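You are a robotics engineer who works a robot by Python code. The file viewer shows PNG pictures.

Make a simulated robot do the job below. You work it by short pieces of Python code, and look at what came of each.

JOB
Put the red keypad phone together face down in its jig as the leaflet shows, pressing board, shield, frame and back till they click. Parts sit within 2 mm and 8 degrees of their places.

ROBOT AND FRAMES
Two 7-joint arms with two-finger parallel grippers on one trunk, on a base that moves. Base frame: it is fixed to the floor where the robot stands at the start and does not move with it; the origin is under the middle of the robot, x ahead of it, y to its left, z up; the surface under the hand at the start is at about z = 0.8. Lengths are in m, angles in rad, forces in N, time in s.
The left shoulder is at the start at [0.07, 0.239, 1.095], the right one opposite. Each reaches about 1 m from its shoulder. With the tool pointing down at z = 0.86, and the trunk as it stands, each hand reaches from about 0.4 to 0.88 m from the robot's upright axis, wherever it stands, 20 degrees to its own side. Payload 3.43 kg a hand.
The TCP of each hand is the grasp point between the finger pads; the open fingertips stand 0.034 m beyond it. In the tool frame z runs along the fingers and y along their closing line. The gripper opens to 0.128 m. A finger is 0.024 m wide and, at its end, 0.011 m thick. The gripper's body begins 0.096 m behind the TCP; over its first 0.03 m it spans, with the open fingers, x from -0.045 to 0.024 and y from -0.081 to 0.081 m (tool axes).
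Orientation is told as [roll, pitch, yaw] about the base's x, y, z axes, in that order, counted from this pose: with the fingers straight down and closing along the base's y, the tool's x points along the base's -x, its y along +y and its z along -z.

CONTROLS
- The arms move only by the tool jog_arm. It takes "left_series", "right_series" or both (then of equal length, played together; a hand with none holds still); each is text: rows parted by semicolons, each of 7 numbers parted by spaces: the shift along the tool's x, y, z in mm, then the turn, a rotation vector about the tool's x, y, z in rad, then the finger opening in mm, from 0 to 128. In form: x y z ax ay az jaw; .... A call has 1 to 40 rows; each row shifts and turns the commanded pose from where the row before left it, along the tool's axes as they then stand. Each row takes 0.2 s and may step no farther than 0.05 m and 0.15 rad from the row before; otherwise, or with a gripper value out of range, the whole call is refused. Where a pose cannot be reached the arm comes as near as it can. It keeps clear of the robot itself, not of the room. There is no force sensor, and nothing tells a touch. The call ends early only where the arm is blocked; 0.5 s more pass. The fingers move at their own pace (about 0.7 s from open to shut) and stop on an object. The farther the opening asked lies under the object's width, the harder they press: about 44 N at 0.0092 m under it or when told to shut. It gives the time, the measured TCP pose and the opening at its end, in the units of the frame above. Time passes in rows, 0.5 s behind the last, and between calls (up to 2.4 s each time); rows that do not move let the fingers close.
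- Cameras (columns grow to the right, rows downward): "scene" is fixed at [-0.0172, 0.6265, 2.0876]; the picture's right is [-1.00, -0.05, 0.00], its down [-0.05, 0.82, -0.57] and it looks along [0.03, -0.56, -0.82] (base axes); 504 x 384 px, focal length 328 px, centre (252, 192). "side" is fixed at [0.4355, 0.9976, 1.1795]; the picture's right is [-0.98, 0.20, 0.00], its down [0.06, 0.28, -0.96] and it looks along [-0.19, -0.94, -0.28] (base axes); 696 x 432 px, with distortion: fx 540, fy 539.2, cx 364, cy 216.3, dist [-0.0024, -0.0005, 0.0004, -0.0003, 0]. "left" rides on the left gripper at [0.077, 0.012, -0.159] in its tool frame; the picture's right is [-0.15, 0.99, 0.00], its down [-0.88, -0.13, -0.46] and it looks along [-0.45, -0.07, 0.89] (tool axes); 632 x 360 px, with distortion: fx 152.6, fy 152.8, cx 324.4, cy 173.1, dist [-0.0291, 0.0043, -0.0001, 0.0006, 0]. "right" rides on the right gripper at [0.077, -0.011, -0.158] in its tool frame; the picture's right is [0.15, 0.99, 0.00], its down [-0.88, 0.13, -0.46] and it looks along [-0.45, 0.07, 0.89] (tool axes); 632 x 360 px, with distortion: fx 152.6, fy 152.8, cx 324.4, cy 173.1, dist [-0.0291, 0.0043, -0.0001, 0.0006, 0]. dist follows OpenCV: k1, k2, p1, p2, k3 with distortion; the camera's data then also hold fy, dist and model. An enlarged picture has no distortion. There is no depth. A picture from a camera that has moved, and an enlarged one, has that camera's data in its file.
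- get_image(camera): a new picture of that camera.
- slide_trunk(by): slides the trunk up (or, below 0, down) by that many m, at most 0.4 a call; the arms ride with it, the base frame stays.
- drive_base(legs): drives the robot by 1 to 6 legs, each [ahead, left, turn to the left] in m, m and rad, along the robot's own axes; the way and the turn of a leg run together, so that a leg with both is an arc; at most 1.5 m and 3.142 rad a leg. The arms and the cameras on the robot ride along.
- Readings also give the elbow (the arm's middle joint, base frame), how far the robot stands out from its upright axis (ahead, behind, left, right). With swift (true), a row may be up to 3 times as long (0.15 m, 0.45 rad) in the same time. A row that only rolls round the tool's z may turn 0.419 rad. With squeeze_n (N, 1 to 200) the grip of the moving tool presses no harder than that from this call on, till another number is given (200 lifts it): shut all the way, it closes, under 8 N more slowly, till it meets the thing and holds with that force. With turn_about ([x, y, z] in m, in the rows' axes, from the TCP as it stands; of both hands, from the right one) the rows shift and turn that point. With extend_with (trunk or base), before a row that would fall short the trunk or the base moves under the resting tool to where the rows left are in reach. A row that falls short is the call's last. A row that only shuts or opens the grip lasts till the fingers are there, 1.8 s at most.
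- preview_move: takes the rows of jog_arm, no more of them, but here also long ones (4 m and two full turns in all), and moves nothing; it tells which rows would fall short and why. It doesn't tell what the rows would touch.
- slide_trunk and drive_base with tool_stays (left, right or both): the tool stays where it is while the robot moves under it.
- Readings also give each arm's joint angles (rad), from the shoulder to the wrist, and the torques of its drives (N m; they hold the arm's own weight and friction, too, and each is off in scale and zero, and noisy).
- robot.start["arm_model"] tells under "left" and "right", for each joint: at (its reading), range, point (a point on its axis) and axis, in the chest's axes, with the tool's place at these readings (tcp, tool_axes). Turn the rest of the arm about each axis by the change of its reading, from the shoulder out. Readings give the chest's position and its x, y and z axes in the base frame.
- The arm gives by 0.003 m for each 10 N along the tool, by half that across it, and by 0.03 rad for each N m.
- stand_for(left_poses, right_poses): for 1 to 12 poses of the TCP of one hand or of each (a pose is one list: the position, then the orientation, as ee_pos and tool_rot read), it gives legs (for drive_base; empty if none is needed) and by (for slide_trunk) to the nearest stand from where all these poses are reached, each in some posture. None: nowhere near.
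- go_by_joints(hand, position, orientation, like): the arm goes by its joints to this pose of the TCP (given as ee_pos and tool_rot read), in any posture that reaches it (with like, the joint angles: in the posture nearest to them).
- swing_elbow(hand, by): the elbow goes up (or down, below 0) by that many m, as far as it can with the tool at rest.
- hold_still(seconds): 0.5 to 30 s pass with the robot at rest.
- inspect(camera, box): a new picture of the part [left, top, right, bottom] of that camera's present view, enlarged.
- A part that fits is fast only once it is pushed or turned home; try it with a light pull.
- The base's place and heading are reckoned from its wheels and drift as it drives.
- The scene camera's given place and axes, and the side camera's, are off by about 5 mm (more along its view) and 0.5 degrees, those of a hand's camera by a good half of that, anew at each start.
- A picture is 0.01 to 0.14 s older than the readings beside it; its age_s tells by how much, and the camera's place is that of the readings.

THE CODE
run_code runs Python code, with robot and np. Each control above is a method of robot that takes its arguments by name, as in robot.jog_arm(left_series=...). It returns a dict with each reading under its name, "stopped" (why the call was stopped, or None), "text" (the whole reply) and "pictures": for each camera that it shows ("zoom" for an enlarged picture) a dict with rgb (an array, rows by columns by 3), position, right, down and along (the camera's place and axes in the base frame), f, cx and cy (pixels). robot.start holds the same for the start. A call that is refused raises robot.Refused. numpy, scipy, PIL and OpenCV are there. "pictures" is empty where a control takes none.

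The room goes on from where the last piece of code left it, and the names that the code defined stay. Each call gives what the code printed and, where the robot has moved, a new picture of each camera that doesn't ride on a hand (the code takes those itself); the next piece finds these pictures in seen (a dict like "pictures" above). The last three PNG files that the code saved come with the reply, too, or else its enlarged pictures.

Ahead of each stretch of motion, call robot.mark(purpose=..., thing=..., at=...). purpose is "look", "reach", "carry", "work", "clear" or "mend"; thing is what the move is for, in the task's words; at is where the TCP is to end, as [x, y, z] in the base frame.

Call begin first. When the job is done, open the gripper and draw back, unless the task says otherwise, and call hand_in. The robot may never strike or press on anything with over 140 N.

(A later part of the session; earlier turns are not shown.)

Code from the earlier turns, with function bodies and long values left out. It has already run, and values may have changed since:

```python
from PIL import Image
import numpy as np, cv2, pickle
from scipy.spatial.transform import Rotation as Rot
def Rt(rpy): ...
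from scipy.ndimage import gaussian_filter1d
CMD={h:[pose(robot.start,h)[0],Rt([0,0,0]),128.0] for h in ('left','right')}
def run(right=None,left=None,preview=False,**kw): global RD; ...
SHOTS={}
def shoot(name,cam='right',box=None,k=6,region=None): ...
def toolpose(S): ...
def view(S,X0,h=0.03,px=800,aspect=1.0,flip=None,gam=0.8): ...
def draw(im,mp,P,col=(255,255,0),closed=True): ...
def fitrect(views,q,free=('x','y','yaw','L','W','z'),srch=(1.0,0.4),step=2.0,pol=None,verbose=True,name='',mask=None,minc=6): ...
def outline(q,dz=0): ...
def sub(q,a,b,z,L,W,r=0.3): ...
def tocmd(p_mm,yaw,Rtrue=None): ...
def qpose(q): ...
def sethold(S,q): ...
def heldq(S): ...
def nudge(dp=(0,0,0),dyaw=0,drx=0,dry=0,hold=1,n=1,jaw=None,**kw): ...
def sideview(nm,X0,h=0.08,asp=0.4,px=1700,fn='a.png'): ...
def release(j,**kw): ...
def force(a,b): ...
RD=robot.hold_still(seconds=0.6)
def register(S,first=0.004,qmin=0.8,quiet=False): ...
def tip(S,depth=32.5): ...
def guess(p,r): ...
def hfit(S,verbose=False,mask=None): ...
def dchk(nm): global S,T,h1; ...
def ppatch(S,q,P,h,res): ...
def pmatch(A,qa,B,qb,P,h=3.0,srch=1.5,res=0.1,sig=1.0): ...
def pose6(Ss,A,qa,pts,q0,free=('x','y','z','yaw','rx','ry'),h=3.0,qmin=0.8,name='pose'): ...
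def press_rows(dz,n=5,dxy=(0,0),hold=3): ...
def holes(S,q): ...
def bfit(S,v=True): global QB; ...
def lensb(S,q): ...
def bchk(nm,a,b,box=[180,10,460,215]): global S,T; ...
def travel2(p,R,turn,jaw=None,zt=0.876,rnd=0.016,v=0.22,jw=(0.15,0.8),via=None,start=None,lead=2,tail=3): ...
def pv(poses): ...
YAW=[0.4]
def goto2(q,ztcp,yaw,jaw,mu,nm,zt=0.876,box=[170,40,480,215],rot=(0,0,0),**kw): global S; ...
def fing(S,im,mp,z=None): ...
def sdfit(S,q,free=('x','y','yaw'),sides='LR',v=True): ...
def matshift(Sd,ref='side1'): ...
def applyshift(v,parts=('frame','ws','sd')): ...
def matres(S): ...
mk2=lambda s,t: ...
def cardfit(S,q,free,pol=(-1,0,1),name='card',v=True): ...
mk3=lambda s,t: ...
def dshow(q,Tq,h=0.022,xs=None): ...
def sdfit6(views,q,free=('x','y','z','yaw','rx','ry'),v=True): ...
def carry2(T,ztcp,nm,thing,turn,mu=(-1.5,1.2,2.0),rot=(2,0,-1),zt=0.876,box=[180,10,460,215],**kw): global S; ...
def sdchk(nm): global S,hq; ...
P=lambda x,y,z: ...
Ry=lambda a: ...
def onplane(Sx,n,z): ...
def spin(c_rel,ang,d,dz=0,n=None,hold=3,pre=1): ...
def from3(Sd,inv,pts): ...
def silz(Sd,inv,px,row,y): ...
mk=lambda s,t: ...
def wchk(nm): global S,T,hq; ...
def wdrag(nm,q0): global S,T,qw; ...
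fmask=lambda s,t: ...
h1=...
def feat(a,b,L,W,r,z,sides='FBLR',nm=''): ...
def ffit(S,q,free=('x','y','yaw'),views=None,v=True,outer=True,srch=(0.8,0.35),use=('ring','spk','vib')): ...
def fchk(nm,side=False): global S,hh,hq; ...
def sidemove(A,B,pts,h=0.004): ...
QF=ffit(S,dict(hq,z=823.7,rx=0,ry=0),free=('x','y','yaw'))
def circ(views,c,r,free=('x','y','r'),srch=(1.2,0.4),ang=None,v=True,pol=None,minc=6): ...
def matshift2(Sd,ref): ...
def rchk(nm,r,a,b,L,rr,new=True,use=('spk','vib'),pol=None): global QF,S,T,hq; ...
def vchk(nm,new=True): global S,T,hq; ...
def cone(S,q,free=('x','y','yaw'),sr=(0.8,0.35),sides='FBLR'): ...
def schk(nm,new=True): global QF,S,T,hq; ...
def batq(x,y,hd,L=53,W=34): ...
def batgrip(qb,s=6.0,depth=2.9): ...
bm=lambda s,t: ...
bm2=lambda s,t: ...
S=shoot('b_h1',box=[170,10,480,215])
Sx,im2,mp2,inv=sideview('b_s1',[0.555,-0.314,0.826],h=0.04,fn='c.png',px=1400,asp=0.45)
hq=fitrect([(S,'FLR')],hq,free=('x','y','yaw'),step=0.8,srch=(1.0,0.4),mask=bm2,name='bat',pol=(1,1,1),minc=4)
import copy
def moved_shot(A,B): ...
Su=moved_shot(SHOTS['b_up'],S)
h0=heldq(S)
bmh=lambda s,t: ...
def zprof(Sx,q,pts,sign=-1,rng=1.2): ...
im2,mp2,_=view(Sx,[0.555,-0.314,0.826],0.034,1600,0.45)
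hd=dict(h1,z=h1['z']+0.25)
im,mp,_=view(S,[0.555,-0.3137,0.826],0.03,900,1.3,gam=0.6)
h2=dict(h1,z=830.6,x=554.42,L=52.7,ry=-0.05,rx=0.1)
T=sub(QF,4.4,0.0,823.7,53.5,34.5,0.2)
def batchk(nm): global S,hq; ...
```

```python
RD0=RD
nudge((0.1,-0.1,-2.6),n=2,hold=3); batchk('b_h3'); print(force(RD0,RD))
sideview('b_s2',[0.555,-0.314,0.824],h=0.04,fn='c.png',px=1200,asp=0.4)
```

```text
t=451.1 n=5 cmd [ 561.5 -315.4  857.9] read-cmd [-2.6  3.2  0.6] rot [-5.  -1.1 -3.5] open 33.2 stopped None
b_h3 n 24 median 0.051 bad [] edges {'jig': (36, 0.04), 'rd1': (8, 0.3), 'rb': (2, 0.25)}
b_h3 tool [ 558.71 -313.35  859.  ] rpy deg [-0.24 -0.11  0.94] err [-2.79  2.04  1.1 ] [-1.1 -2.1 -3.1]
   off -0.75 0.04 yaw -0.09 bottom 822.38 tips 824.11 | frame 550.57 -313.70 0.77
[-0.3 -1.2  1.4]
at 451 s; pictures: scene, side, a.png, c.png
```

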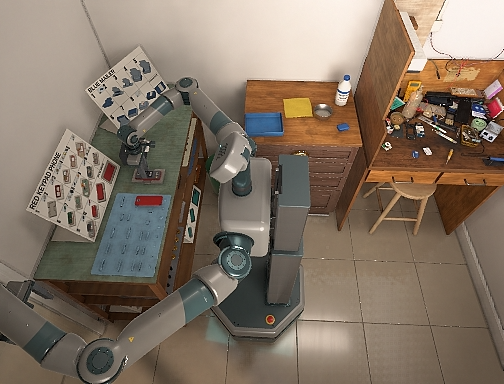

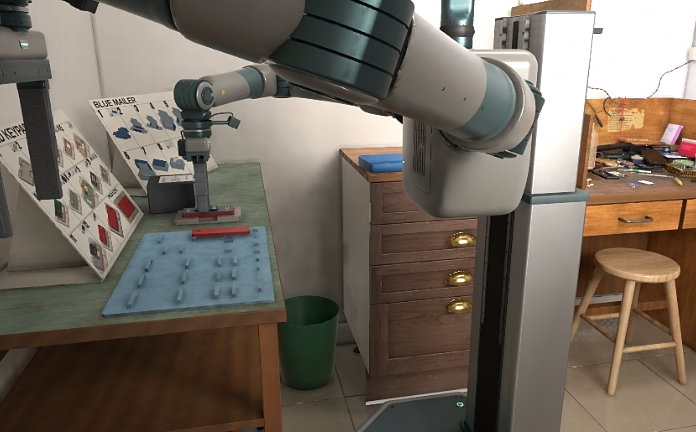

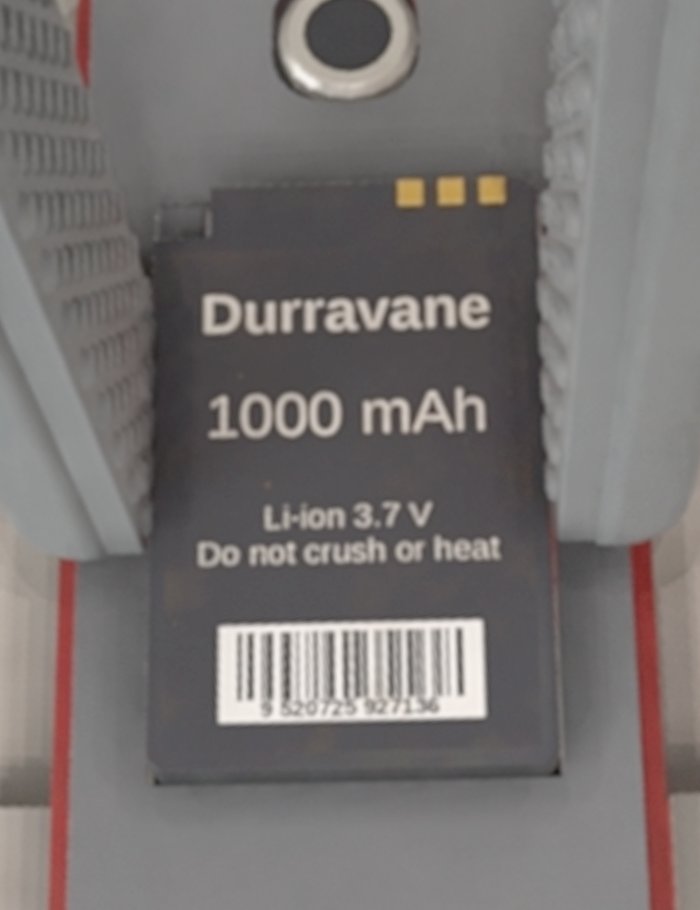

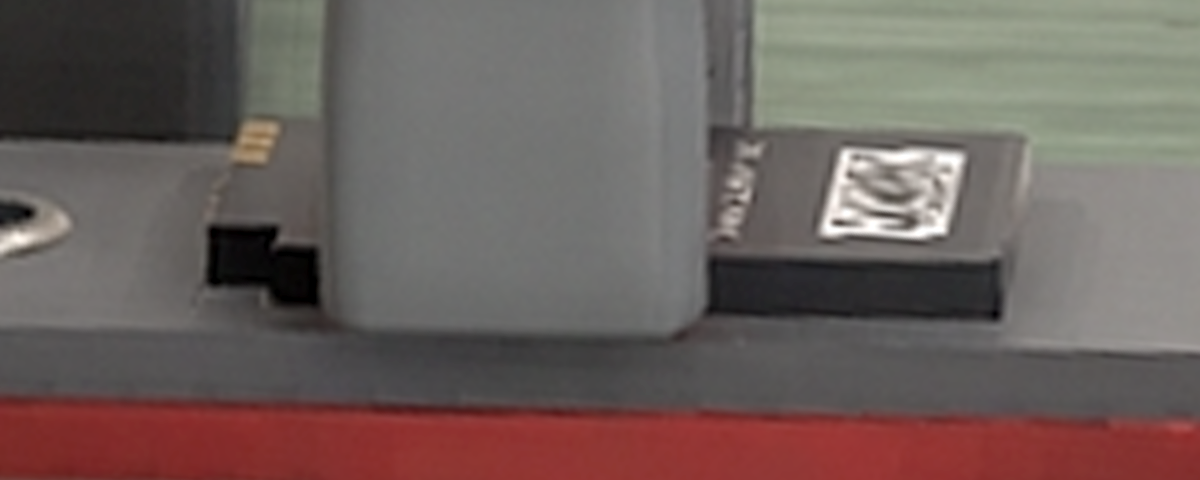

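```python
robot.mark(purpose='clear',thing='battery',at=[0.5587,-0.3134,0.859])
release(40.0)
S=shoot('b_rel',box=[170,10,480,215]); register(S,0.003)
im,mp,_=view(S,[0.548,-0.3137,0.824],0.036,700,1.9,gam=0.6); Image.fromarray(im).save('a.png')
sideview('b_s3',[0.549,-0.314,0.822],h=0.068,fn='c.png',px=1700,asp=0.3)
Sk,im,mp,inv=sideview('back_s',[0.515,-0.168,0.812],h=0.075,fn='b.png',px=1700,asp=0.33)
```

```text
t=451.7 n=1 cmd [ 561.5 -315.4  857.9] read-cmd [-2.8  3.3  0.8] rot [ 7.   2.1 -4.5] open 40.2 stopped None
b_rel n 24 median 0.052 bad [] edges {'jig': (39, 0.04), 'rd1': (7, 0.32), 'rb': (2, 0.25)}
b_rel tool [ 558.46 -312.91  859.16] rpy deg [ 0.16 -0.05  0.95] err [-3.03  2.48  1.26] [ 5.8 -0.8 -2.8]
at 452 s; pictures: scene, side, a.png, c.png, b.png
```

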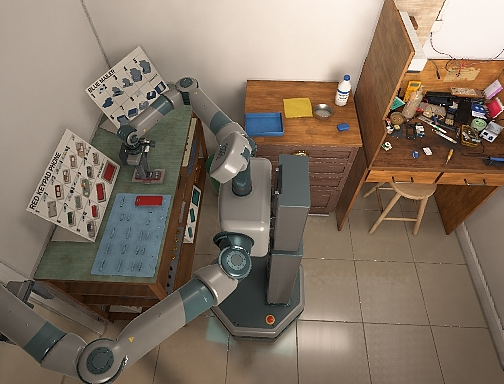

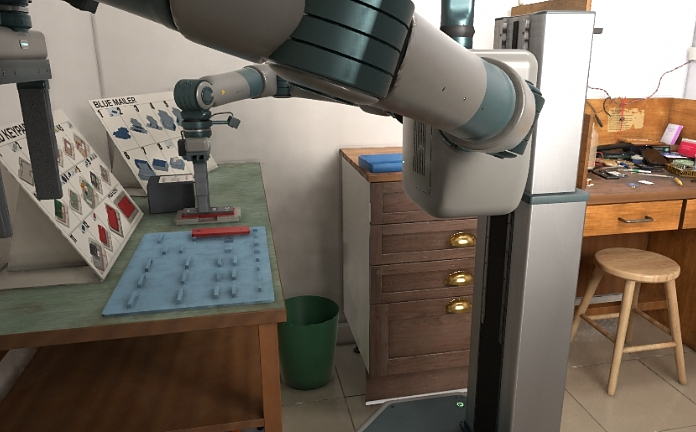

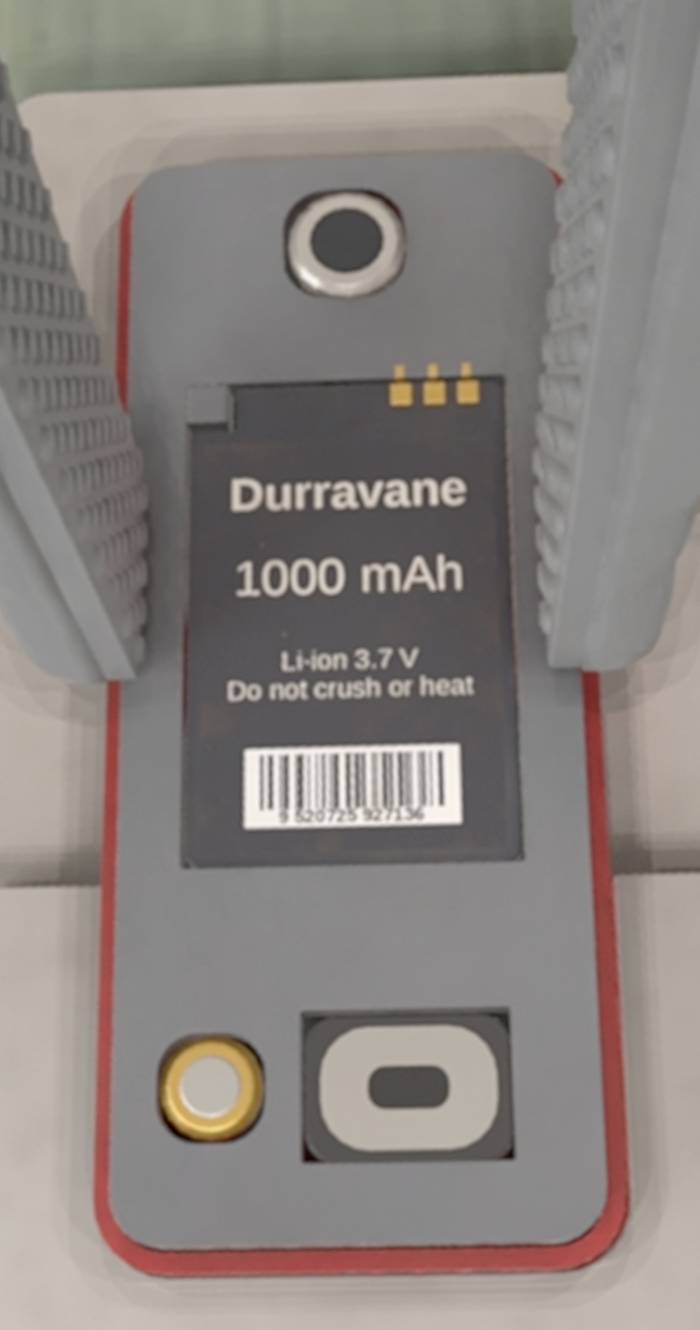

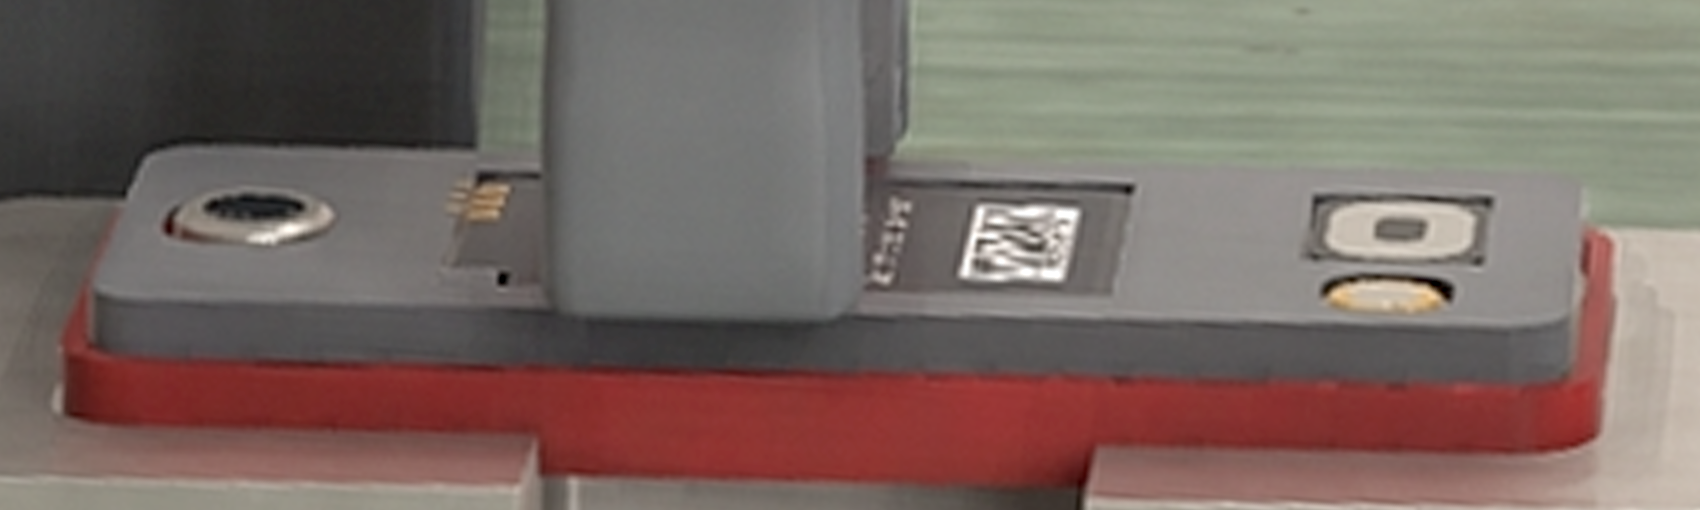

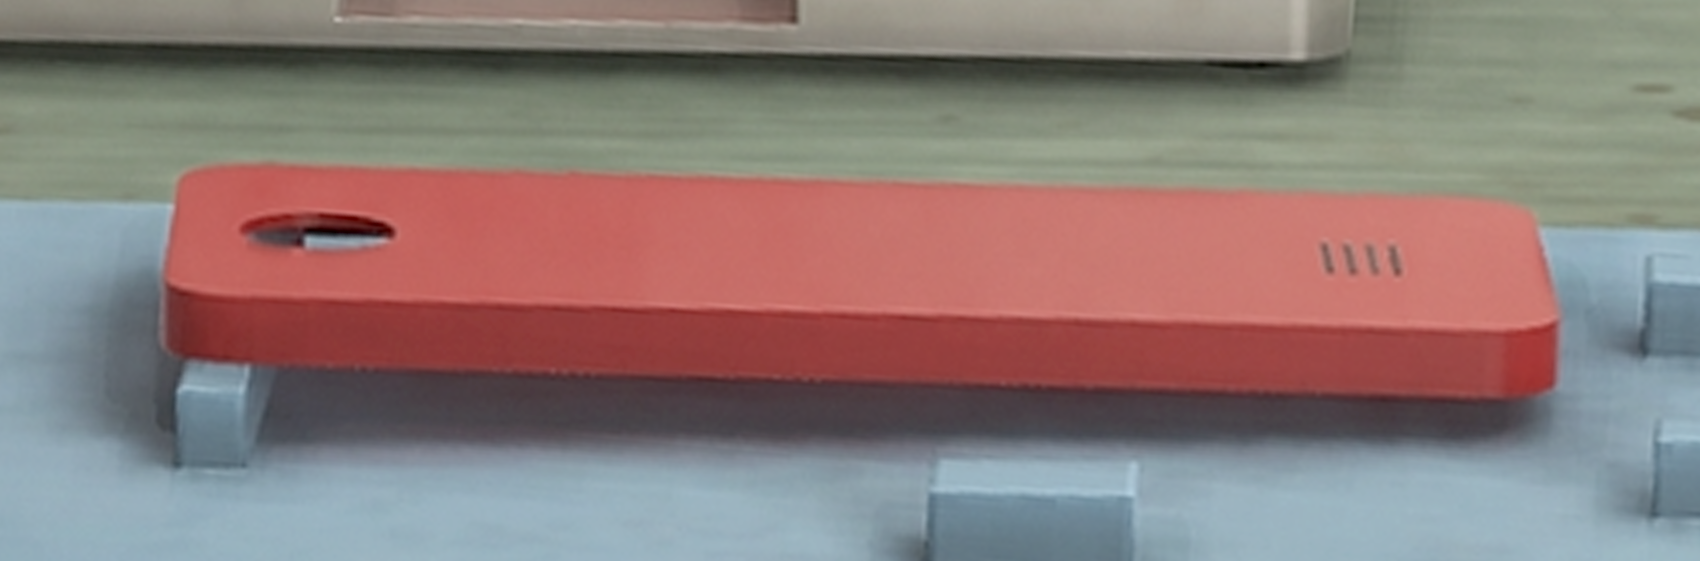

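```python
qk=dict(x=514.5,y=-168.5,z=816.3,yaw=3.3,rx=0,ry=-1.0,L=122,W=52,r=7)
def showk(qk):
    im,mp,_=view(Sk,[0.515,-0.168,0.812],0.072,1700,0.25); draw(im,mp,outline(qk)); draw(im,mp,outline(qk,-6.3),(0,255,255)); Image.fromarray(im).save('b.png')
    ims=[]
    for k in ('b_rel','w_hov','s_hov'):
        im,mp,_=view(SHOTS[k],[0.515,-0.168,0.816],0.04,560,1.8); draw(im,mp,outline(qk)); ims.append(im)
    Image.fromarray(np.hstack(ims)).save('a.png')
showk(qk)
```

```text
at 452 s; pictures: b.png, a.png
```

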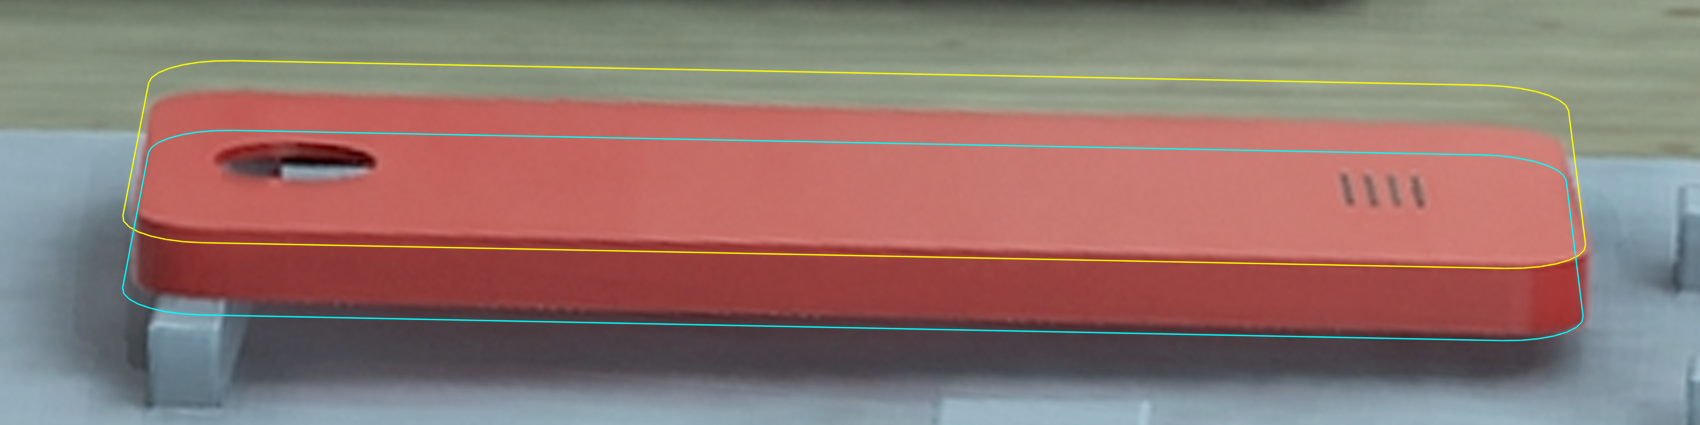

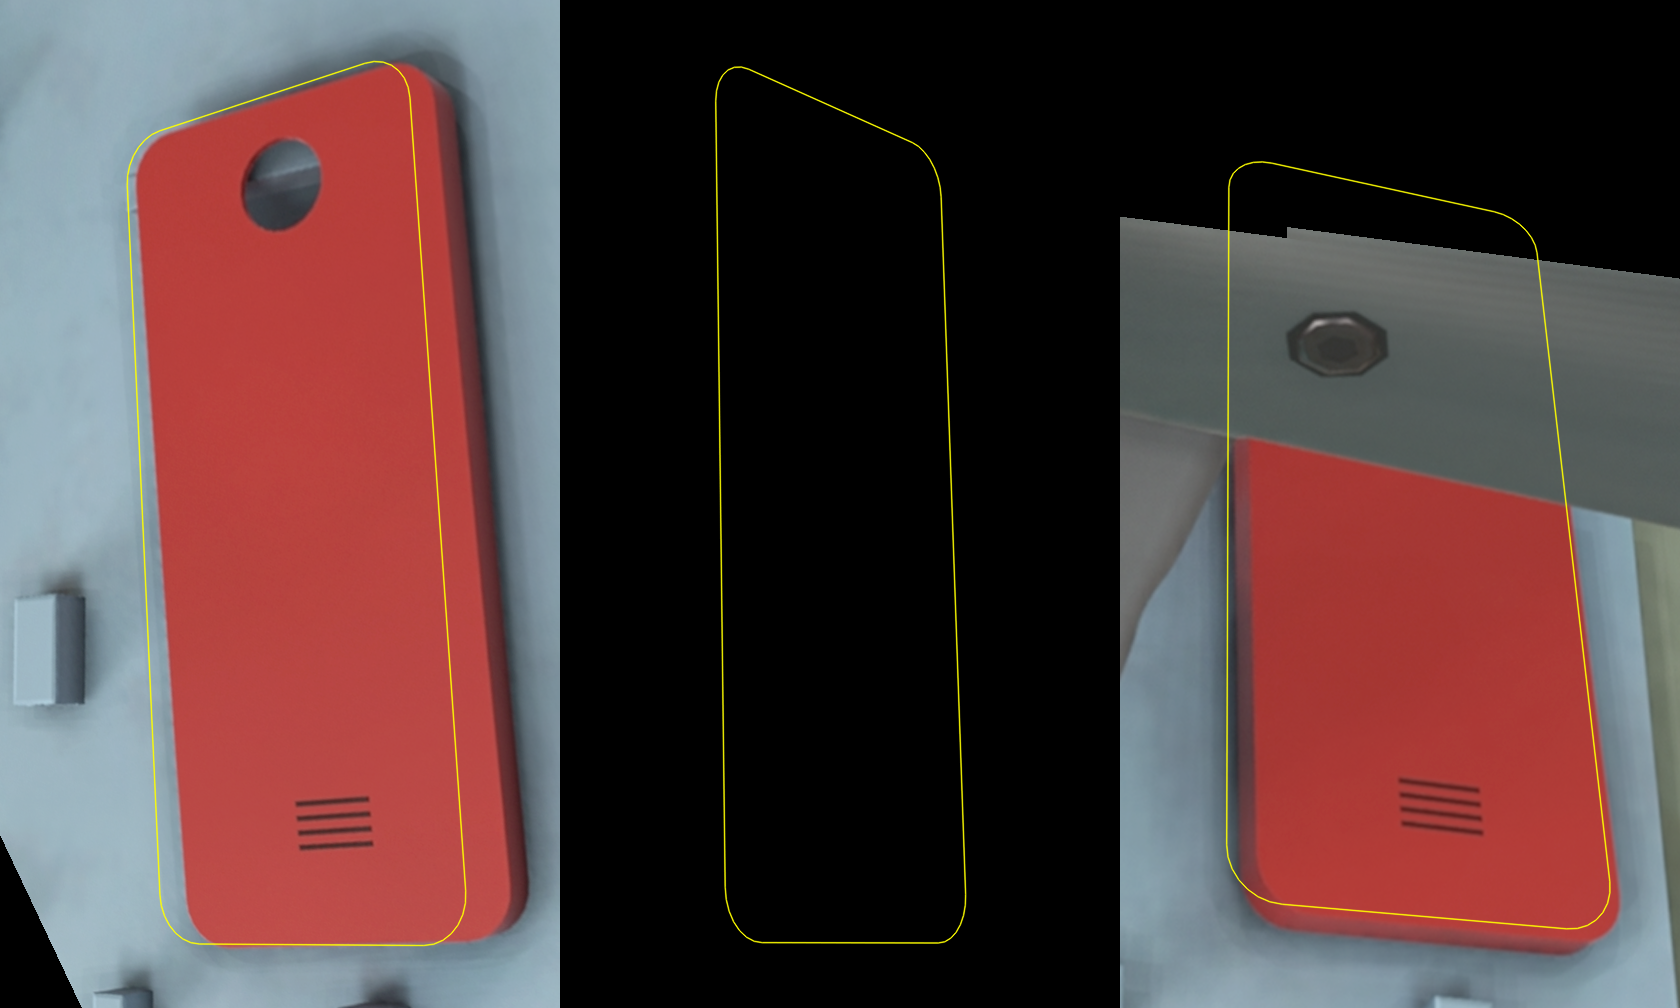

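```python
qk=dict(x=513.8,y=-170.5,z=815.0,yaw=4.0,rx=4.5,ry=-1.4,L=122,W=52,r=7)
km=lambda s,t: True
qk=fitrect([('b_rel','LF'),('s_rel','L'),(Sk,'R')],qk,free=('x','y','z','yaw','rx','ry'),step=2.0,srch=(3.0,1.0),pol=(-1,1,1),name='back',minc=3)
q_=fitrect([('s_hov','R'),('v_hov','R')],qk,free=('y',),step=2.0,srch=(3.0,1.0),pol=(-1,1,1),name='R only',mask=lambda s,t:t<-10)
showk(qk)
```

```text
back x=514.35 y=-171.45 z=814.03 yaw=4.35 rx=3.94 ry=-1.73 L=122.00 W=52.00 r=7.00  | b_rel F19:+0.00 L54:+0.07 | s_rel L54:-0.07 | back_s R54:+0.00
R only x=514.35 y=-171.48 z=814.03 yaw=4.35 rx=3.94 ry=-1.73 L=122.00 W=52.00 r=7.00  | s_hov R22:-0.05 | v_hov R22:+0.04
at 452 s; pictures: b.png, a.png
```

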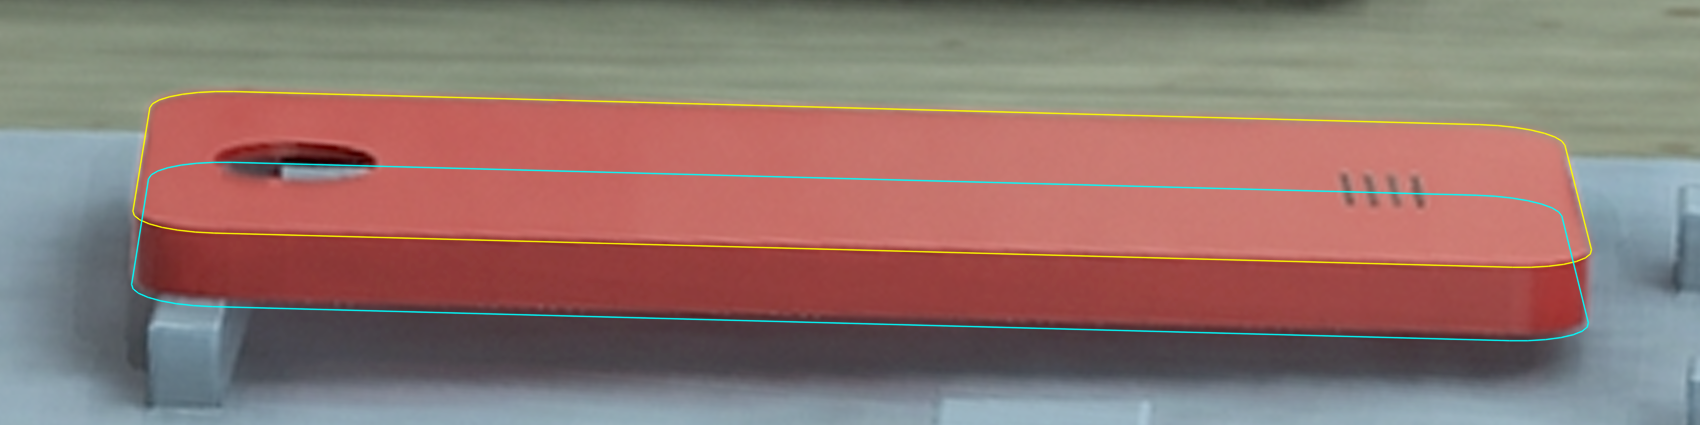

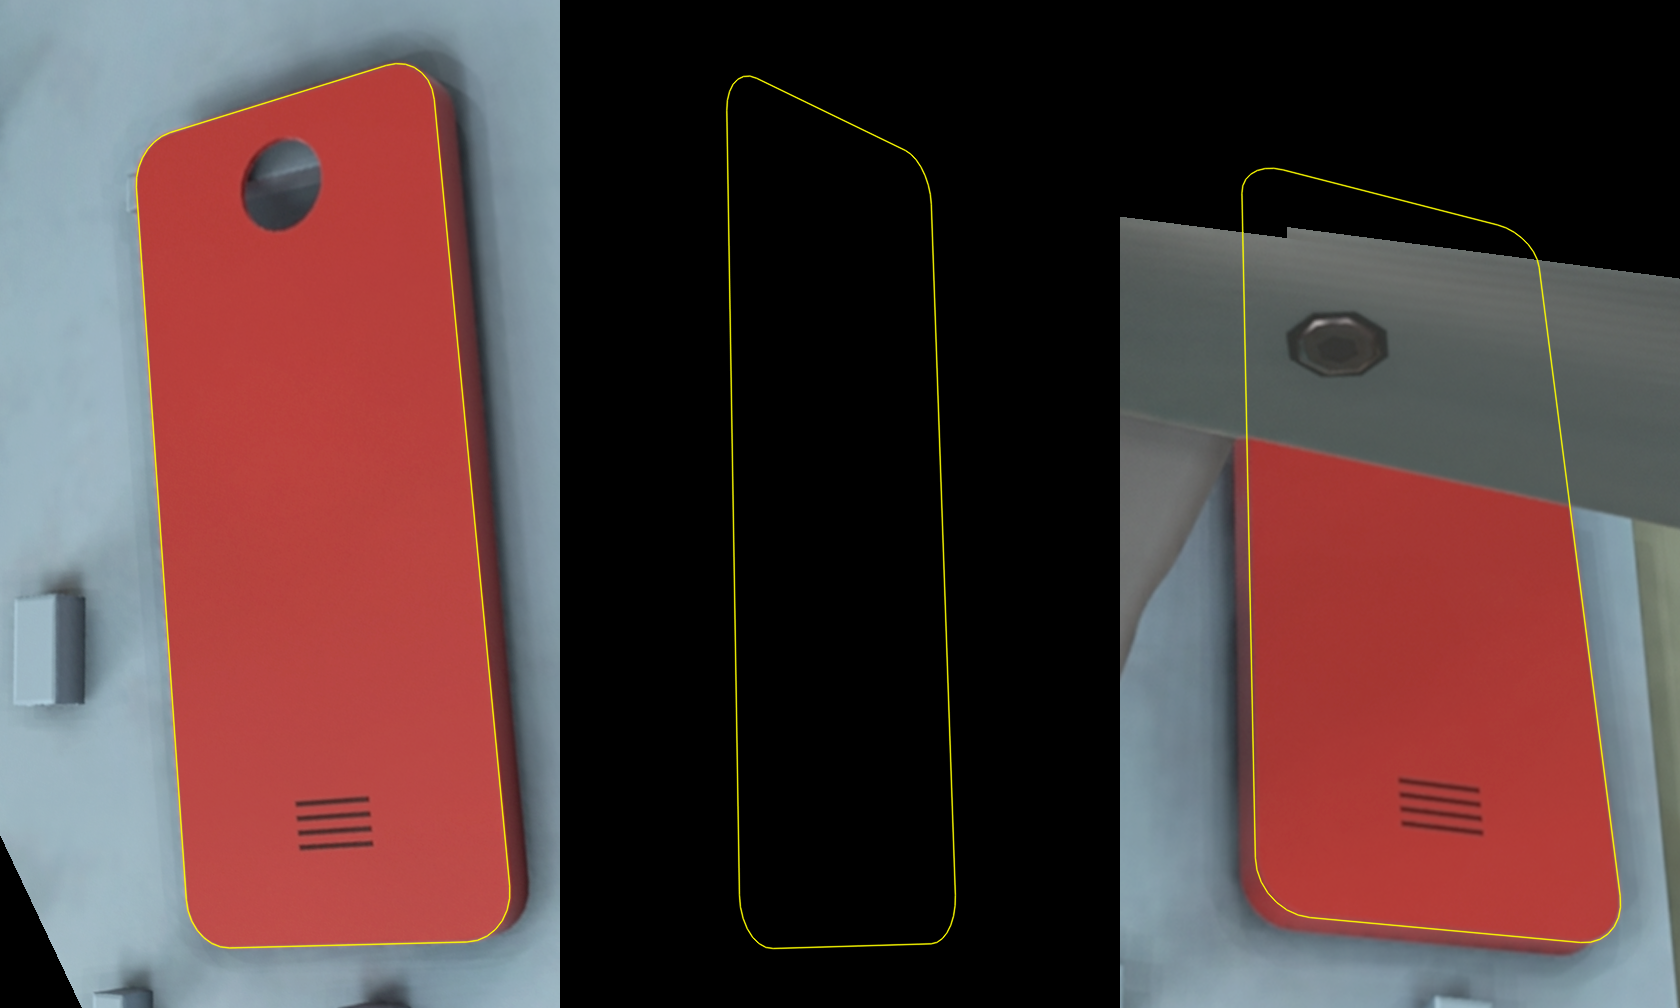

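```python
def kgrip(q,depth=4.8):
    c,Rp=qpose(q); return c+Rp@np.array([0,0,34.9-depth])/1000,Rp@Rt([0,0,0])
qk['rx']=4.1
pg,Rg=kgrip(qk); c,Rp=qpose(qk)
robot.mark(purpose='reach',thing='back cover',at=list(pg))
guess((-2.0,2.4,1.6),(2,0,-1)); ph,Rh=tocmd((pg+Rp[:,2]*0.009)*1000,0,Rtrue=Rg)
w=travel2(ph+[0,0,0.003],Rh,3.3,jaw=61,zt=0.873,rnd=0.012,lead=1,tail=2); w+=[(ph,Rh,61)]*4
run(right=w); YAW[0]=4.35
S=shoot('k_hov2',box=[150,10,500,215]); register(S,0.005)
q1=fitrect([(S,'FLR')],qk,free=('x','y','yaw'),step=2.0,srch=(1.2,0.4),pol=(-1,1,1),name='back')
q2=fitrect([(S,'FLR'),('b_rel','LF'),(Sk,'R')],q1,free=('x','y','z','yaw','rx','ry'),step=2.0,srch=(0.8,0.4),pol=(-1,1,1),name='back')
pt,Rr=toolpose(S); print('tool err', Rp.T@(pt-pg)*1000, np.degrees(Rot.from_matrix(Rg.T@Rr).as_rotvec()))
im,mp,_=view(S,[0.512,-0.171,0.814],0.05,800,1.6,gam=0.7); draw(im,mp,outline(q1)); Image.fromarray(im).save('a.png')
sideview('b_s4',[0.549,-0.314,0.822],h=0.068,fn='c.png',px=1700,asp=0.3)
```

```text
t=453.8 n=10 cmd [ 515.39 -176.73  851.41] read-cmd [-1.49  2.63  1.99] rot [ 2.5 -0.8 -1.9] open 61.6 stopped None
k_hov2 n 13 median 0.066 bad [] edges {'jig': (15, 0.02), 'mat': (21, 0.12), 'pw': (5, 0.02), 'rd1': (2, 0.28), 'rk1': (7, 0.02), 'rk2': (8, 0.02)}
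k_hov2 tool [ 513.74 -174.46  853.03] rpy deg [ 4.14 -1.9   4.26] err [-1.65  2.27  1.62] [ 2.9 -2.8 -2.5]
back x=514.36 y=-171.62 z=814.03 yaw=4.31 rx=4.10 ry=-1.73 L=122.00 W=52.00 r=7.00  | k_hov2 F19:+0.00 L54:-0.05 R54:-0.06
back x=514.27 y=-171.62 z=814.13 yaw=4.34 rx=4.32 ry=-1.77 L=122.00 W=52.00 r=7.00  | k_hov2 F19:-0.02 L54:-0.10 R54:-0.05 | b_rel F19:+0.02 L54:+0.02 | back_s R28:+0.01
tool err [ 0.3366 -0.1572  9.017 ] [-0.0366 -0.1723  0.0731]
at 454 s; pictures: scene, side, a.png, c.png
```

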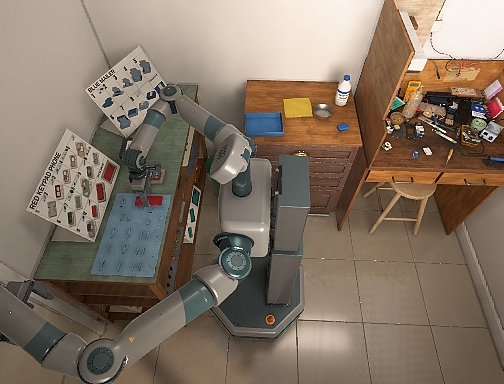

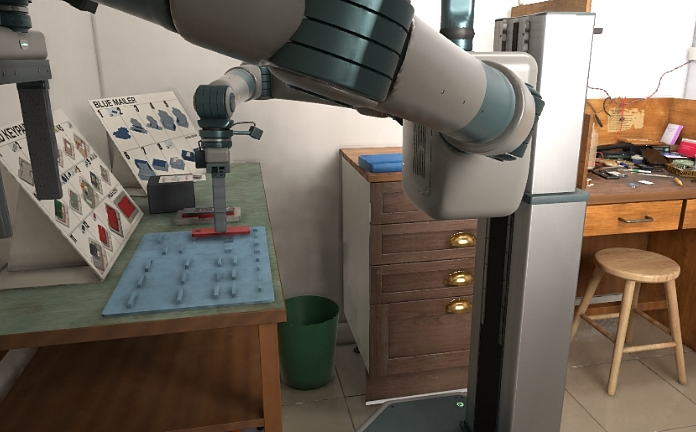

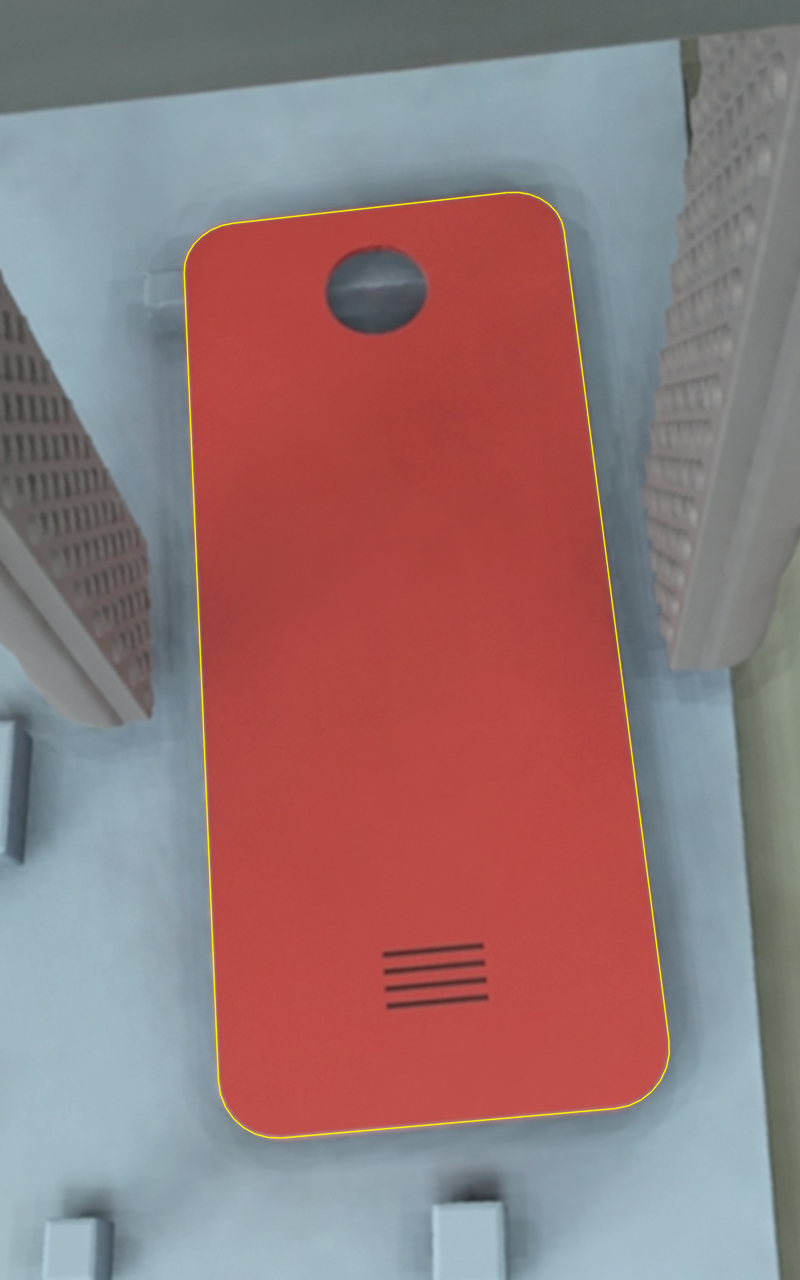

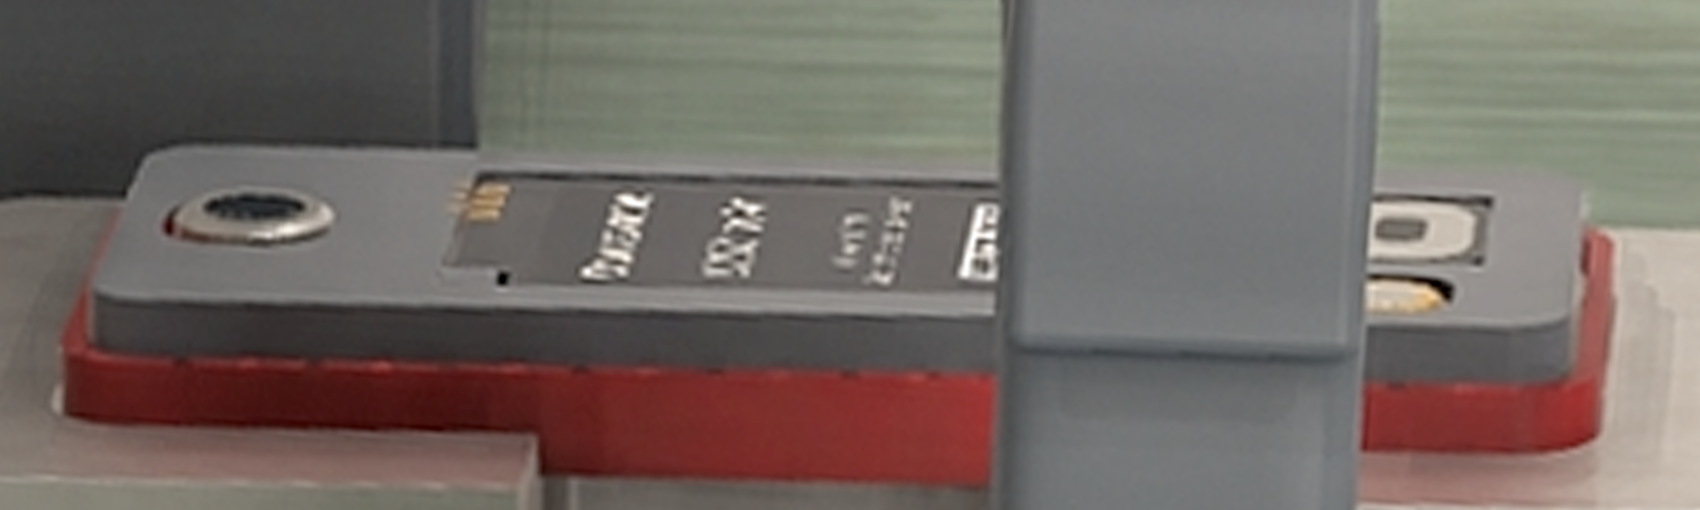

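```python
import inspect as _i
r=robot.get_image(camera='right')['pictures']['right']
from PIL import Image
Image.fromarray(r['rgb']).resize((1896,1080),Image.LANCZOS).save('a.png')
r=robot.inspect(camera='side',box=[200,170,420,300])['pictures']['zoom']
Image.fromarray(r['rgb']).save('b.png')
```

```text
at 454 s; pictures: a.png, b.png
```

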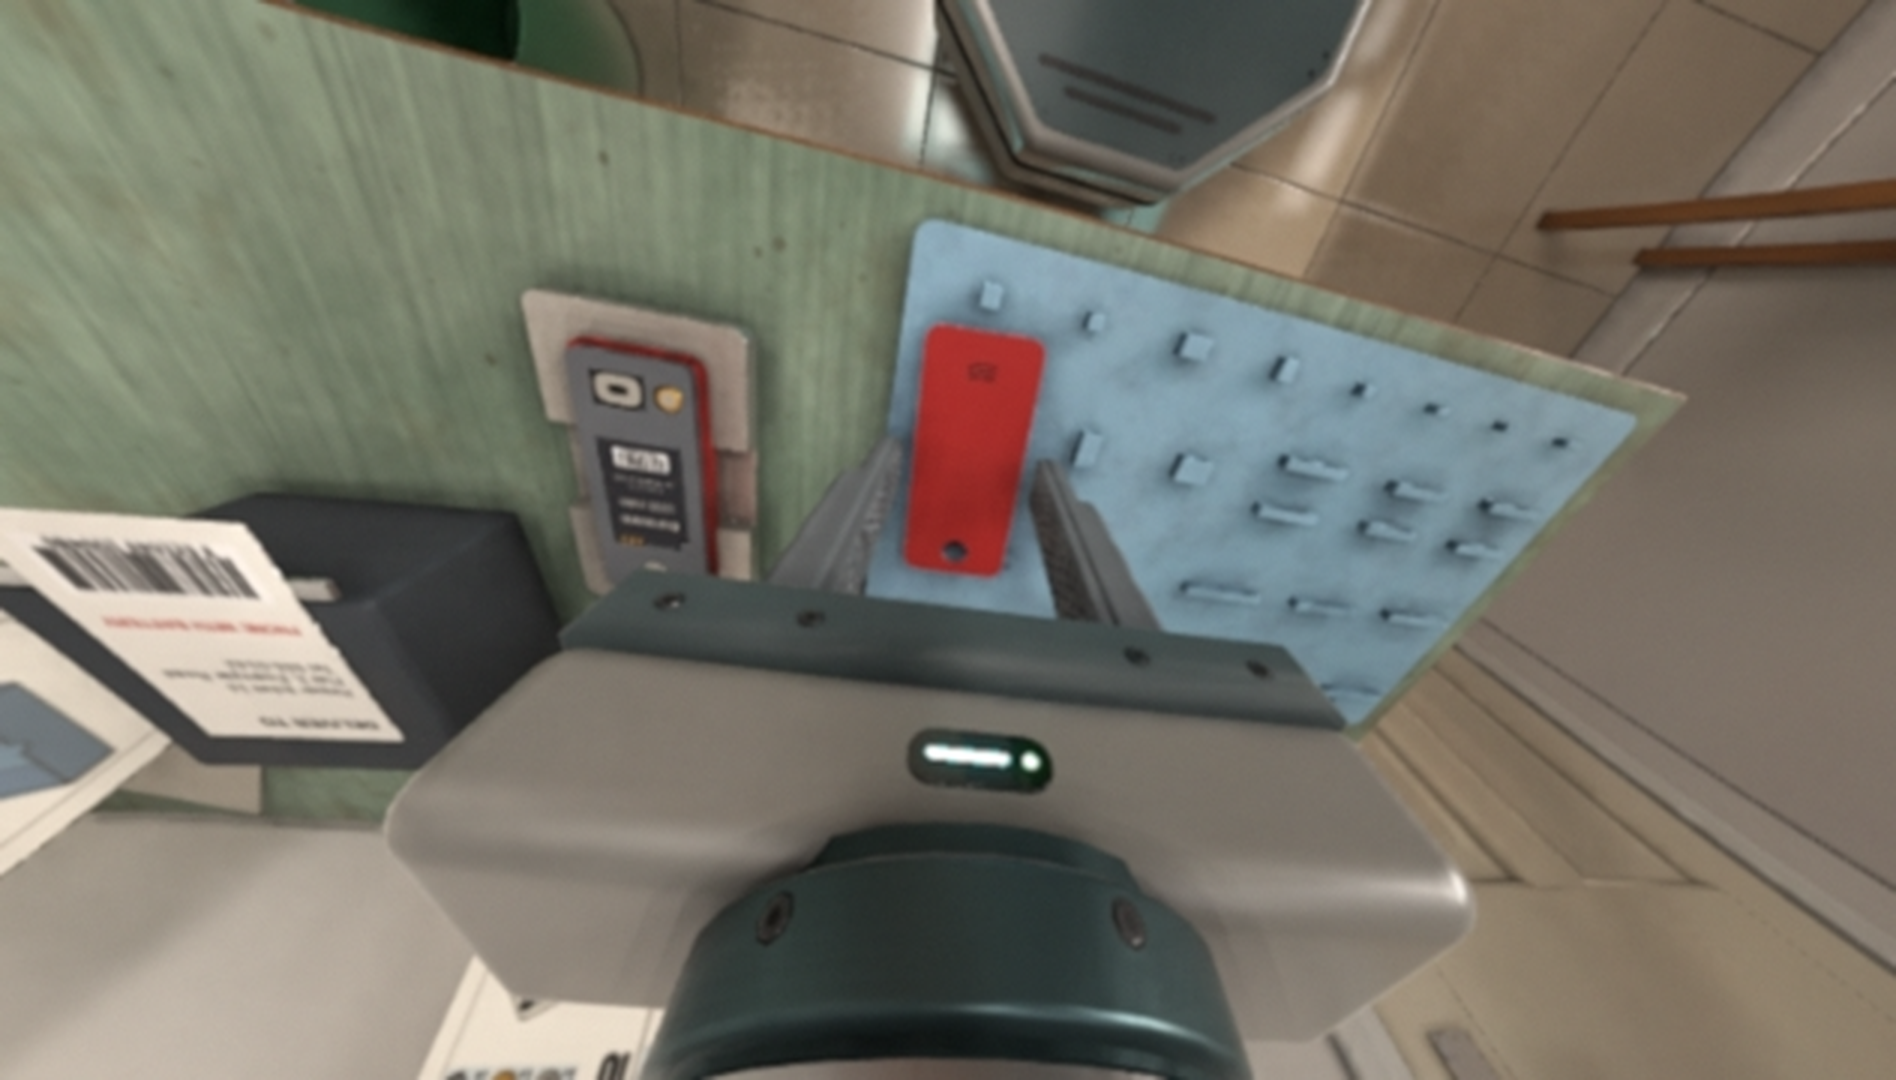

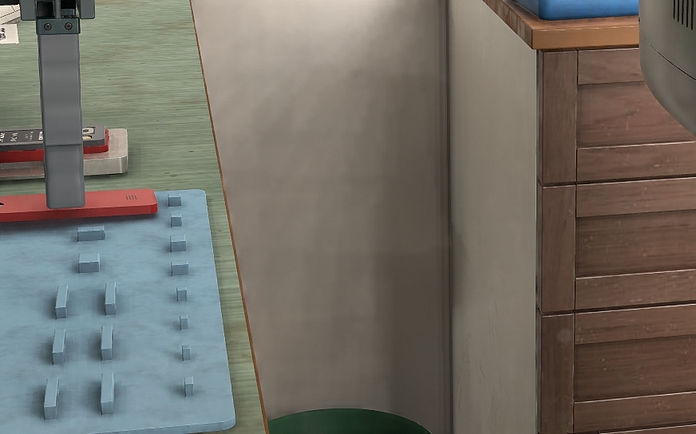

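```python
robot.mark(purpose='reach',thing='back cover',at=[float(x) for x in pg])
d=(pg-pt)*1000; print(d)
p,R,j=CMD['right']
w=[(p+d*a/1000,R,j) for a in (0.35,0.75,1.0)]
run(right=w+[w[-1]]*2)
S=shoot('k_dn',box=[170,10,480,215]); register(S,0.003)
pt2,Rr2=toolpose(S); print(np.round(pt2*1000,2),np.round((pt2-pg)*1000,2),np.round(Rot.from_matrix(Rr2@Rg.T).as_rotvec()*57.3,2))
q3=fitrect([(S,'FLR')],q2,free=('x','y','yaw'),pol=(-1,1,1))
im,mp,inv=view(S,np.array([q2['x'],q2['y'],q2['z']])/1000,0.075,1100,1.0); draw(im,mp,outline(q3)); Image.fromarray(im).save('a.png')
Sd,im,mp,inv=sideview('k_dn_s',np.array([q2['x'],q2['y']+26,q2['z']])/1000,h=0.07,asp=0.35,fn='b.png')
```

```text
[-0.1257  0.7942 -8.9887]
t=455.3 n=5 cmd [ 515.27 -175.94  842.42] read-cmd [-1.57  2.14  2.18] rot [ 2.5 -0.8 -1.9] open 61.6 stopped None
k_dn n 12 median 0.064 bad [] edges {'jig': (13, 0.03), 'mat': (26, 0.22), 'pw': (5, 0.03), 'rk1': (8, 0.02), 'rk2': (8, 0.02)}
k_dn tool [ 513.66 -173.22  844.62] rpy deg [ 4.13 -1.89  4.25] err [-1.6   2.71  2.2 ] [ 2.7 -2.8 -2.7]
[ 513.66 -173.22  844.62] [0.05 0.44 0.58] [ 0.04 -0.16 -0.09]
 x=514.21 y=-171.65 z=814.13 yaw=4.32 rx=4.32 ry=-1.77 L=122.00 W=52.00 r=7.00  | k_dn F19:+0.01 L54:-0.08 R54:-0.07
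at 455 s; pictures: scene, side, a.png, b.png
```

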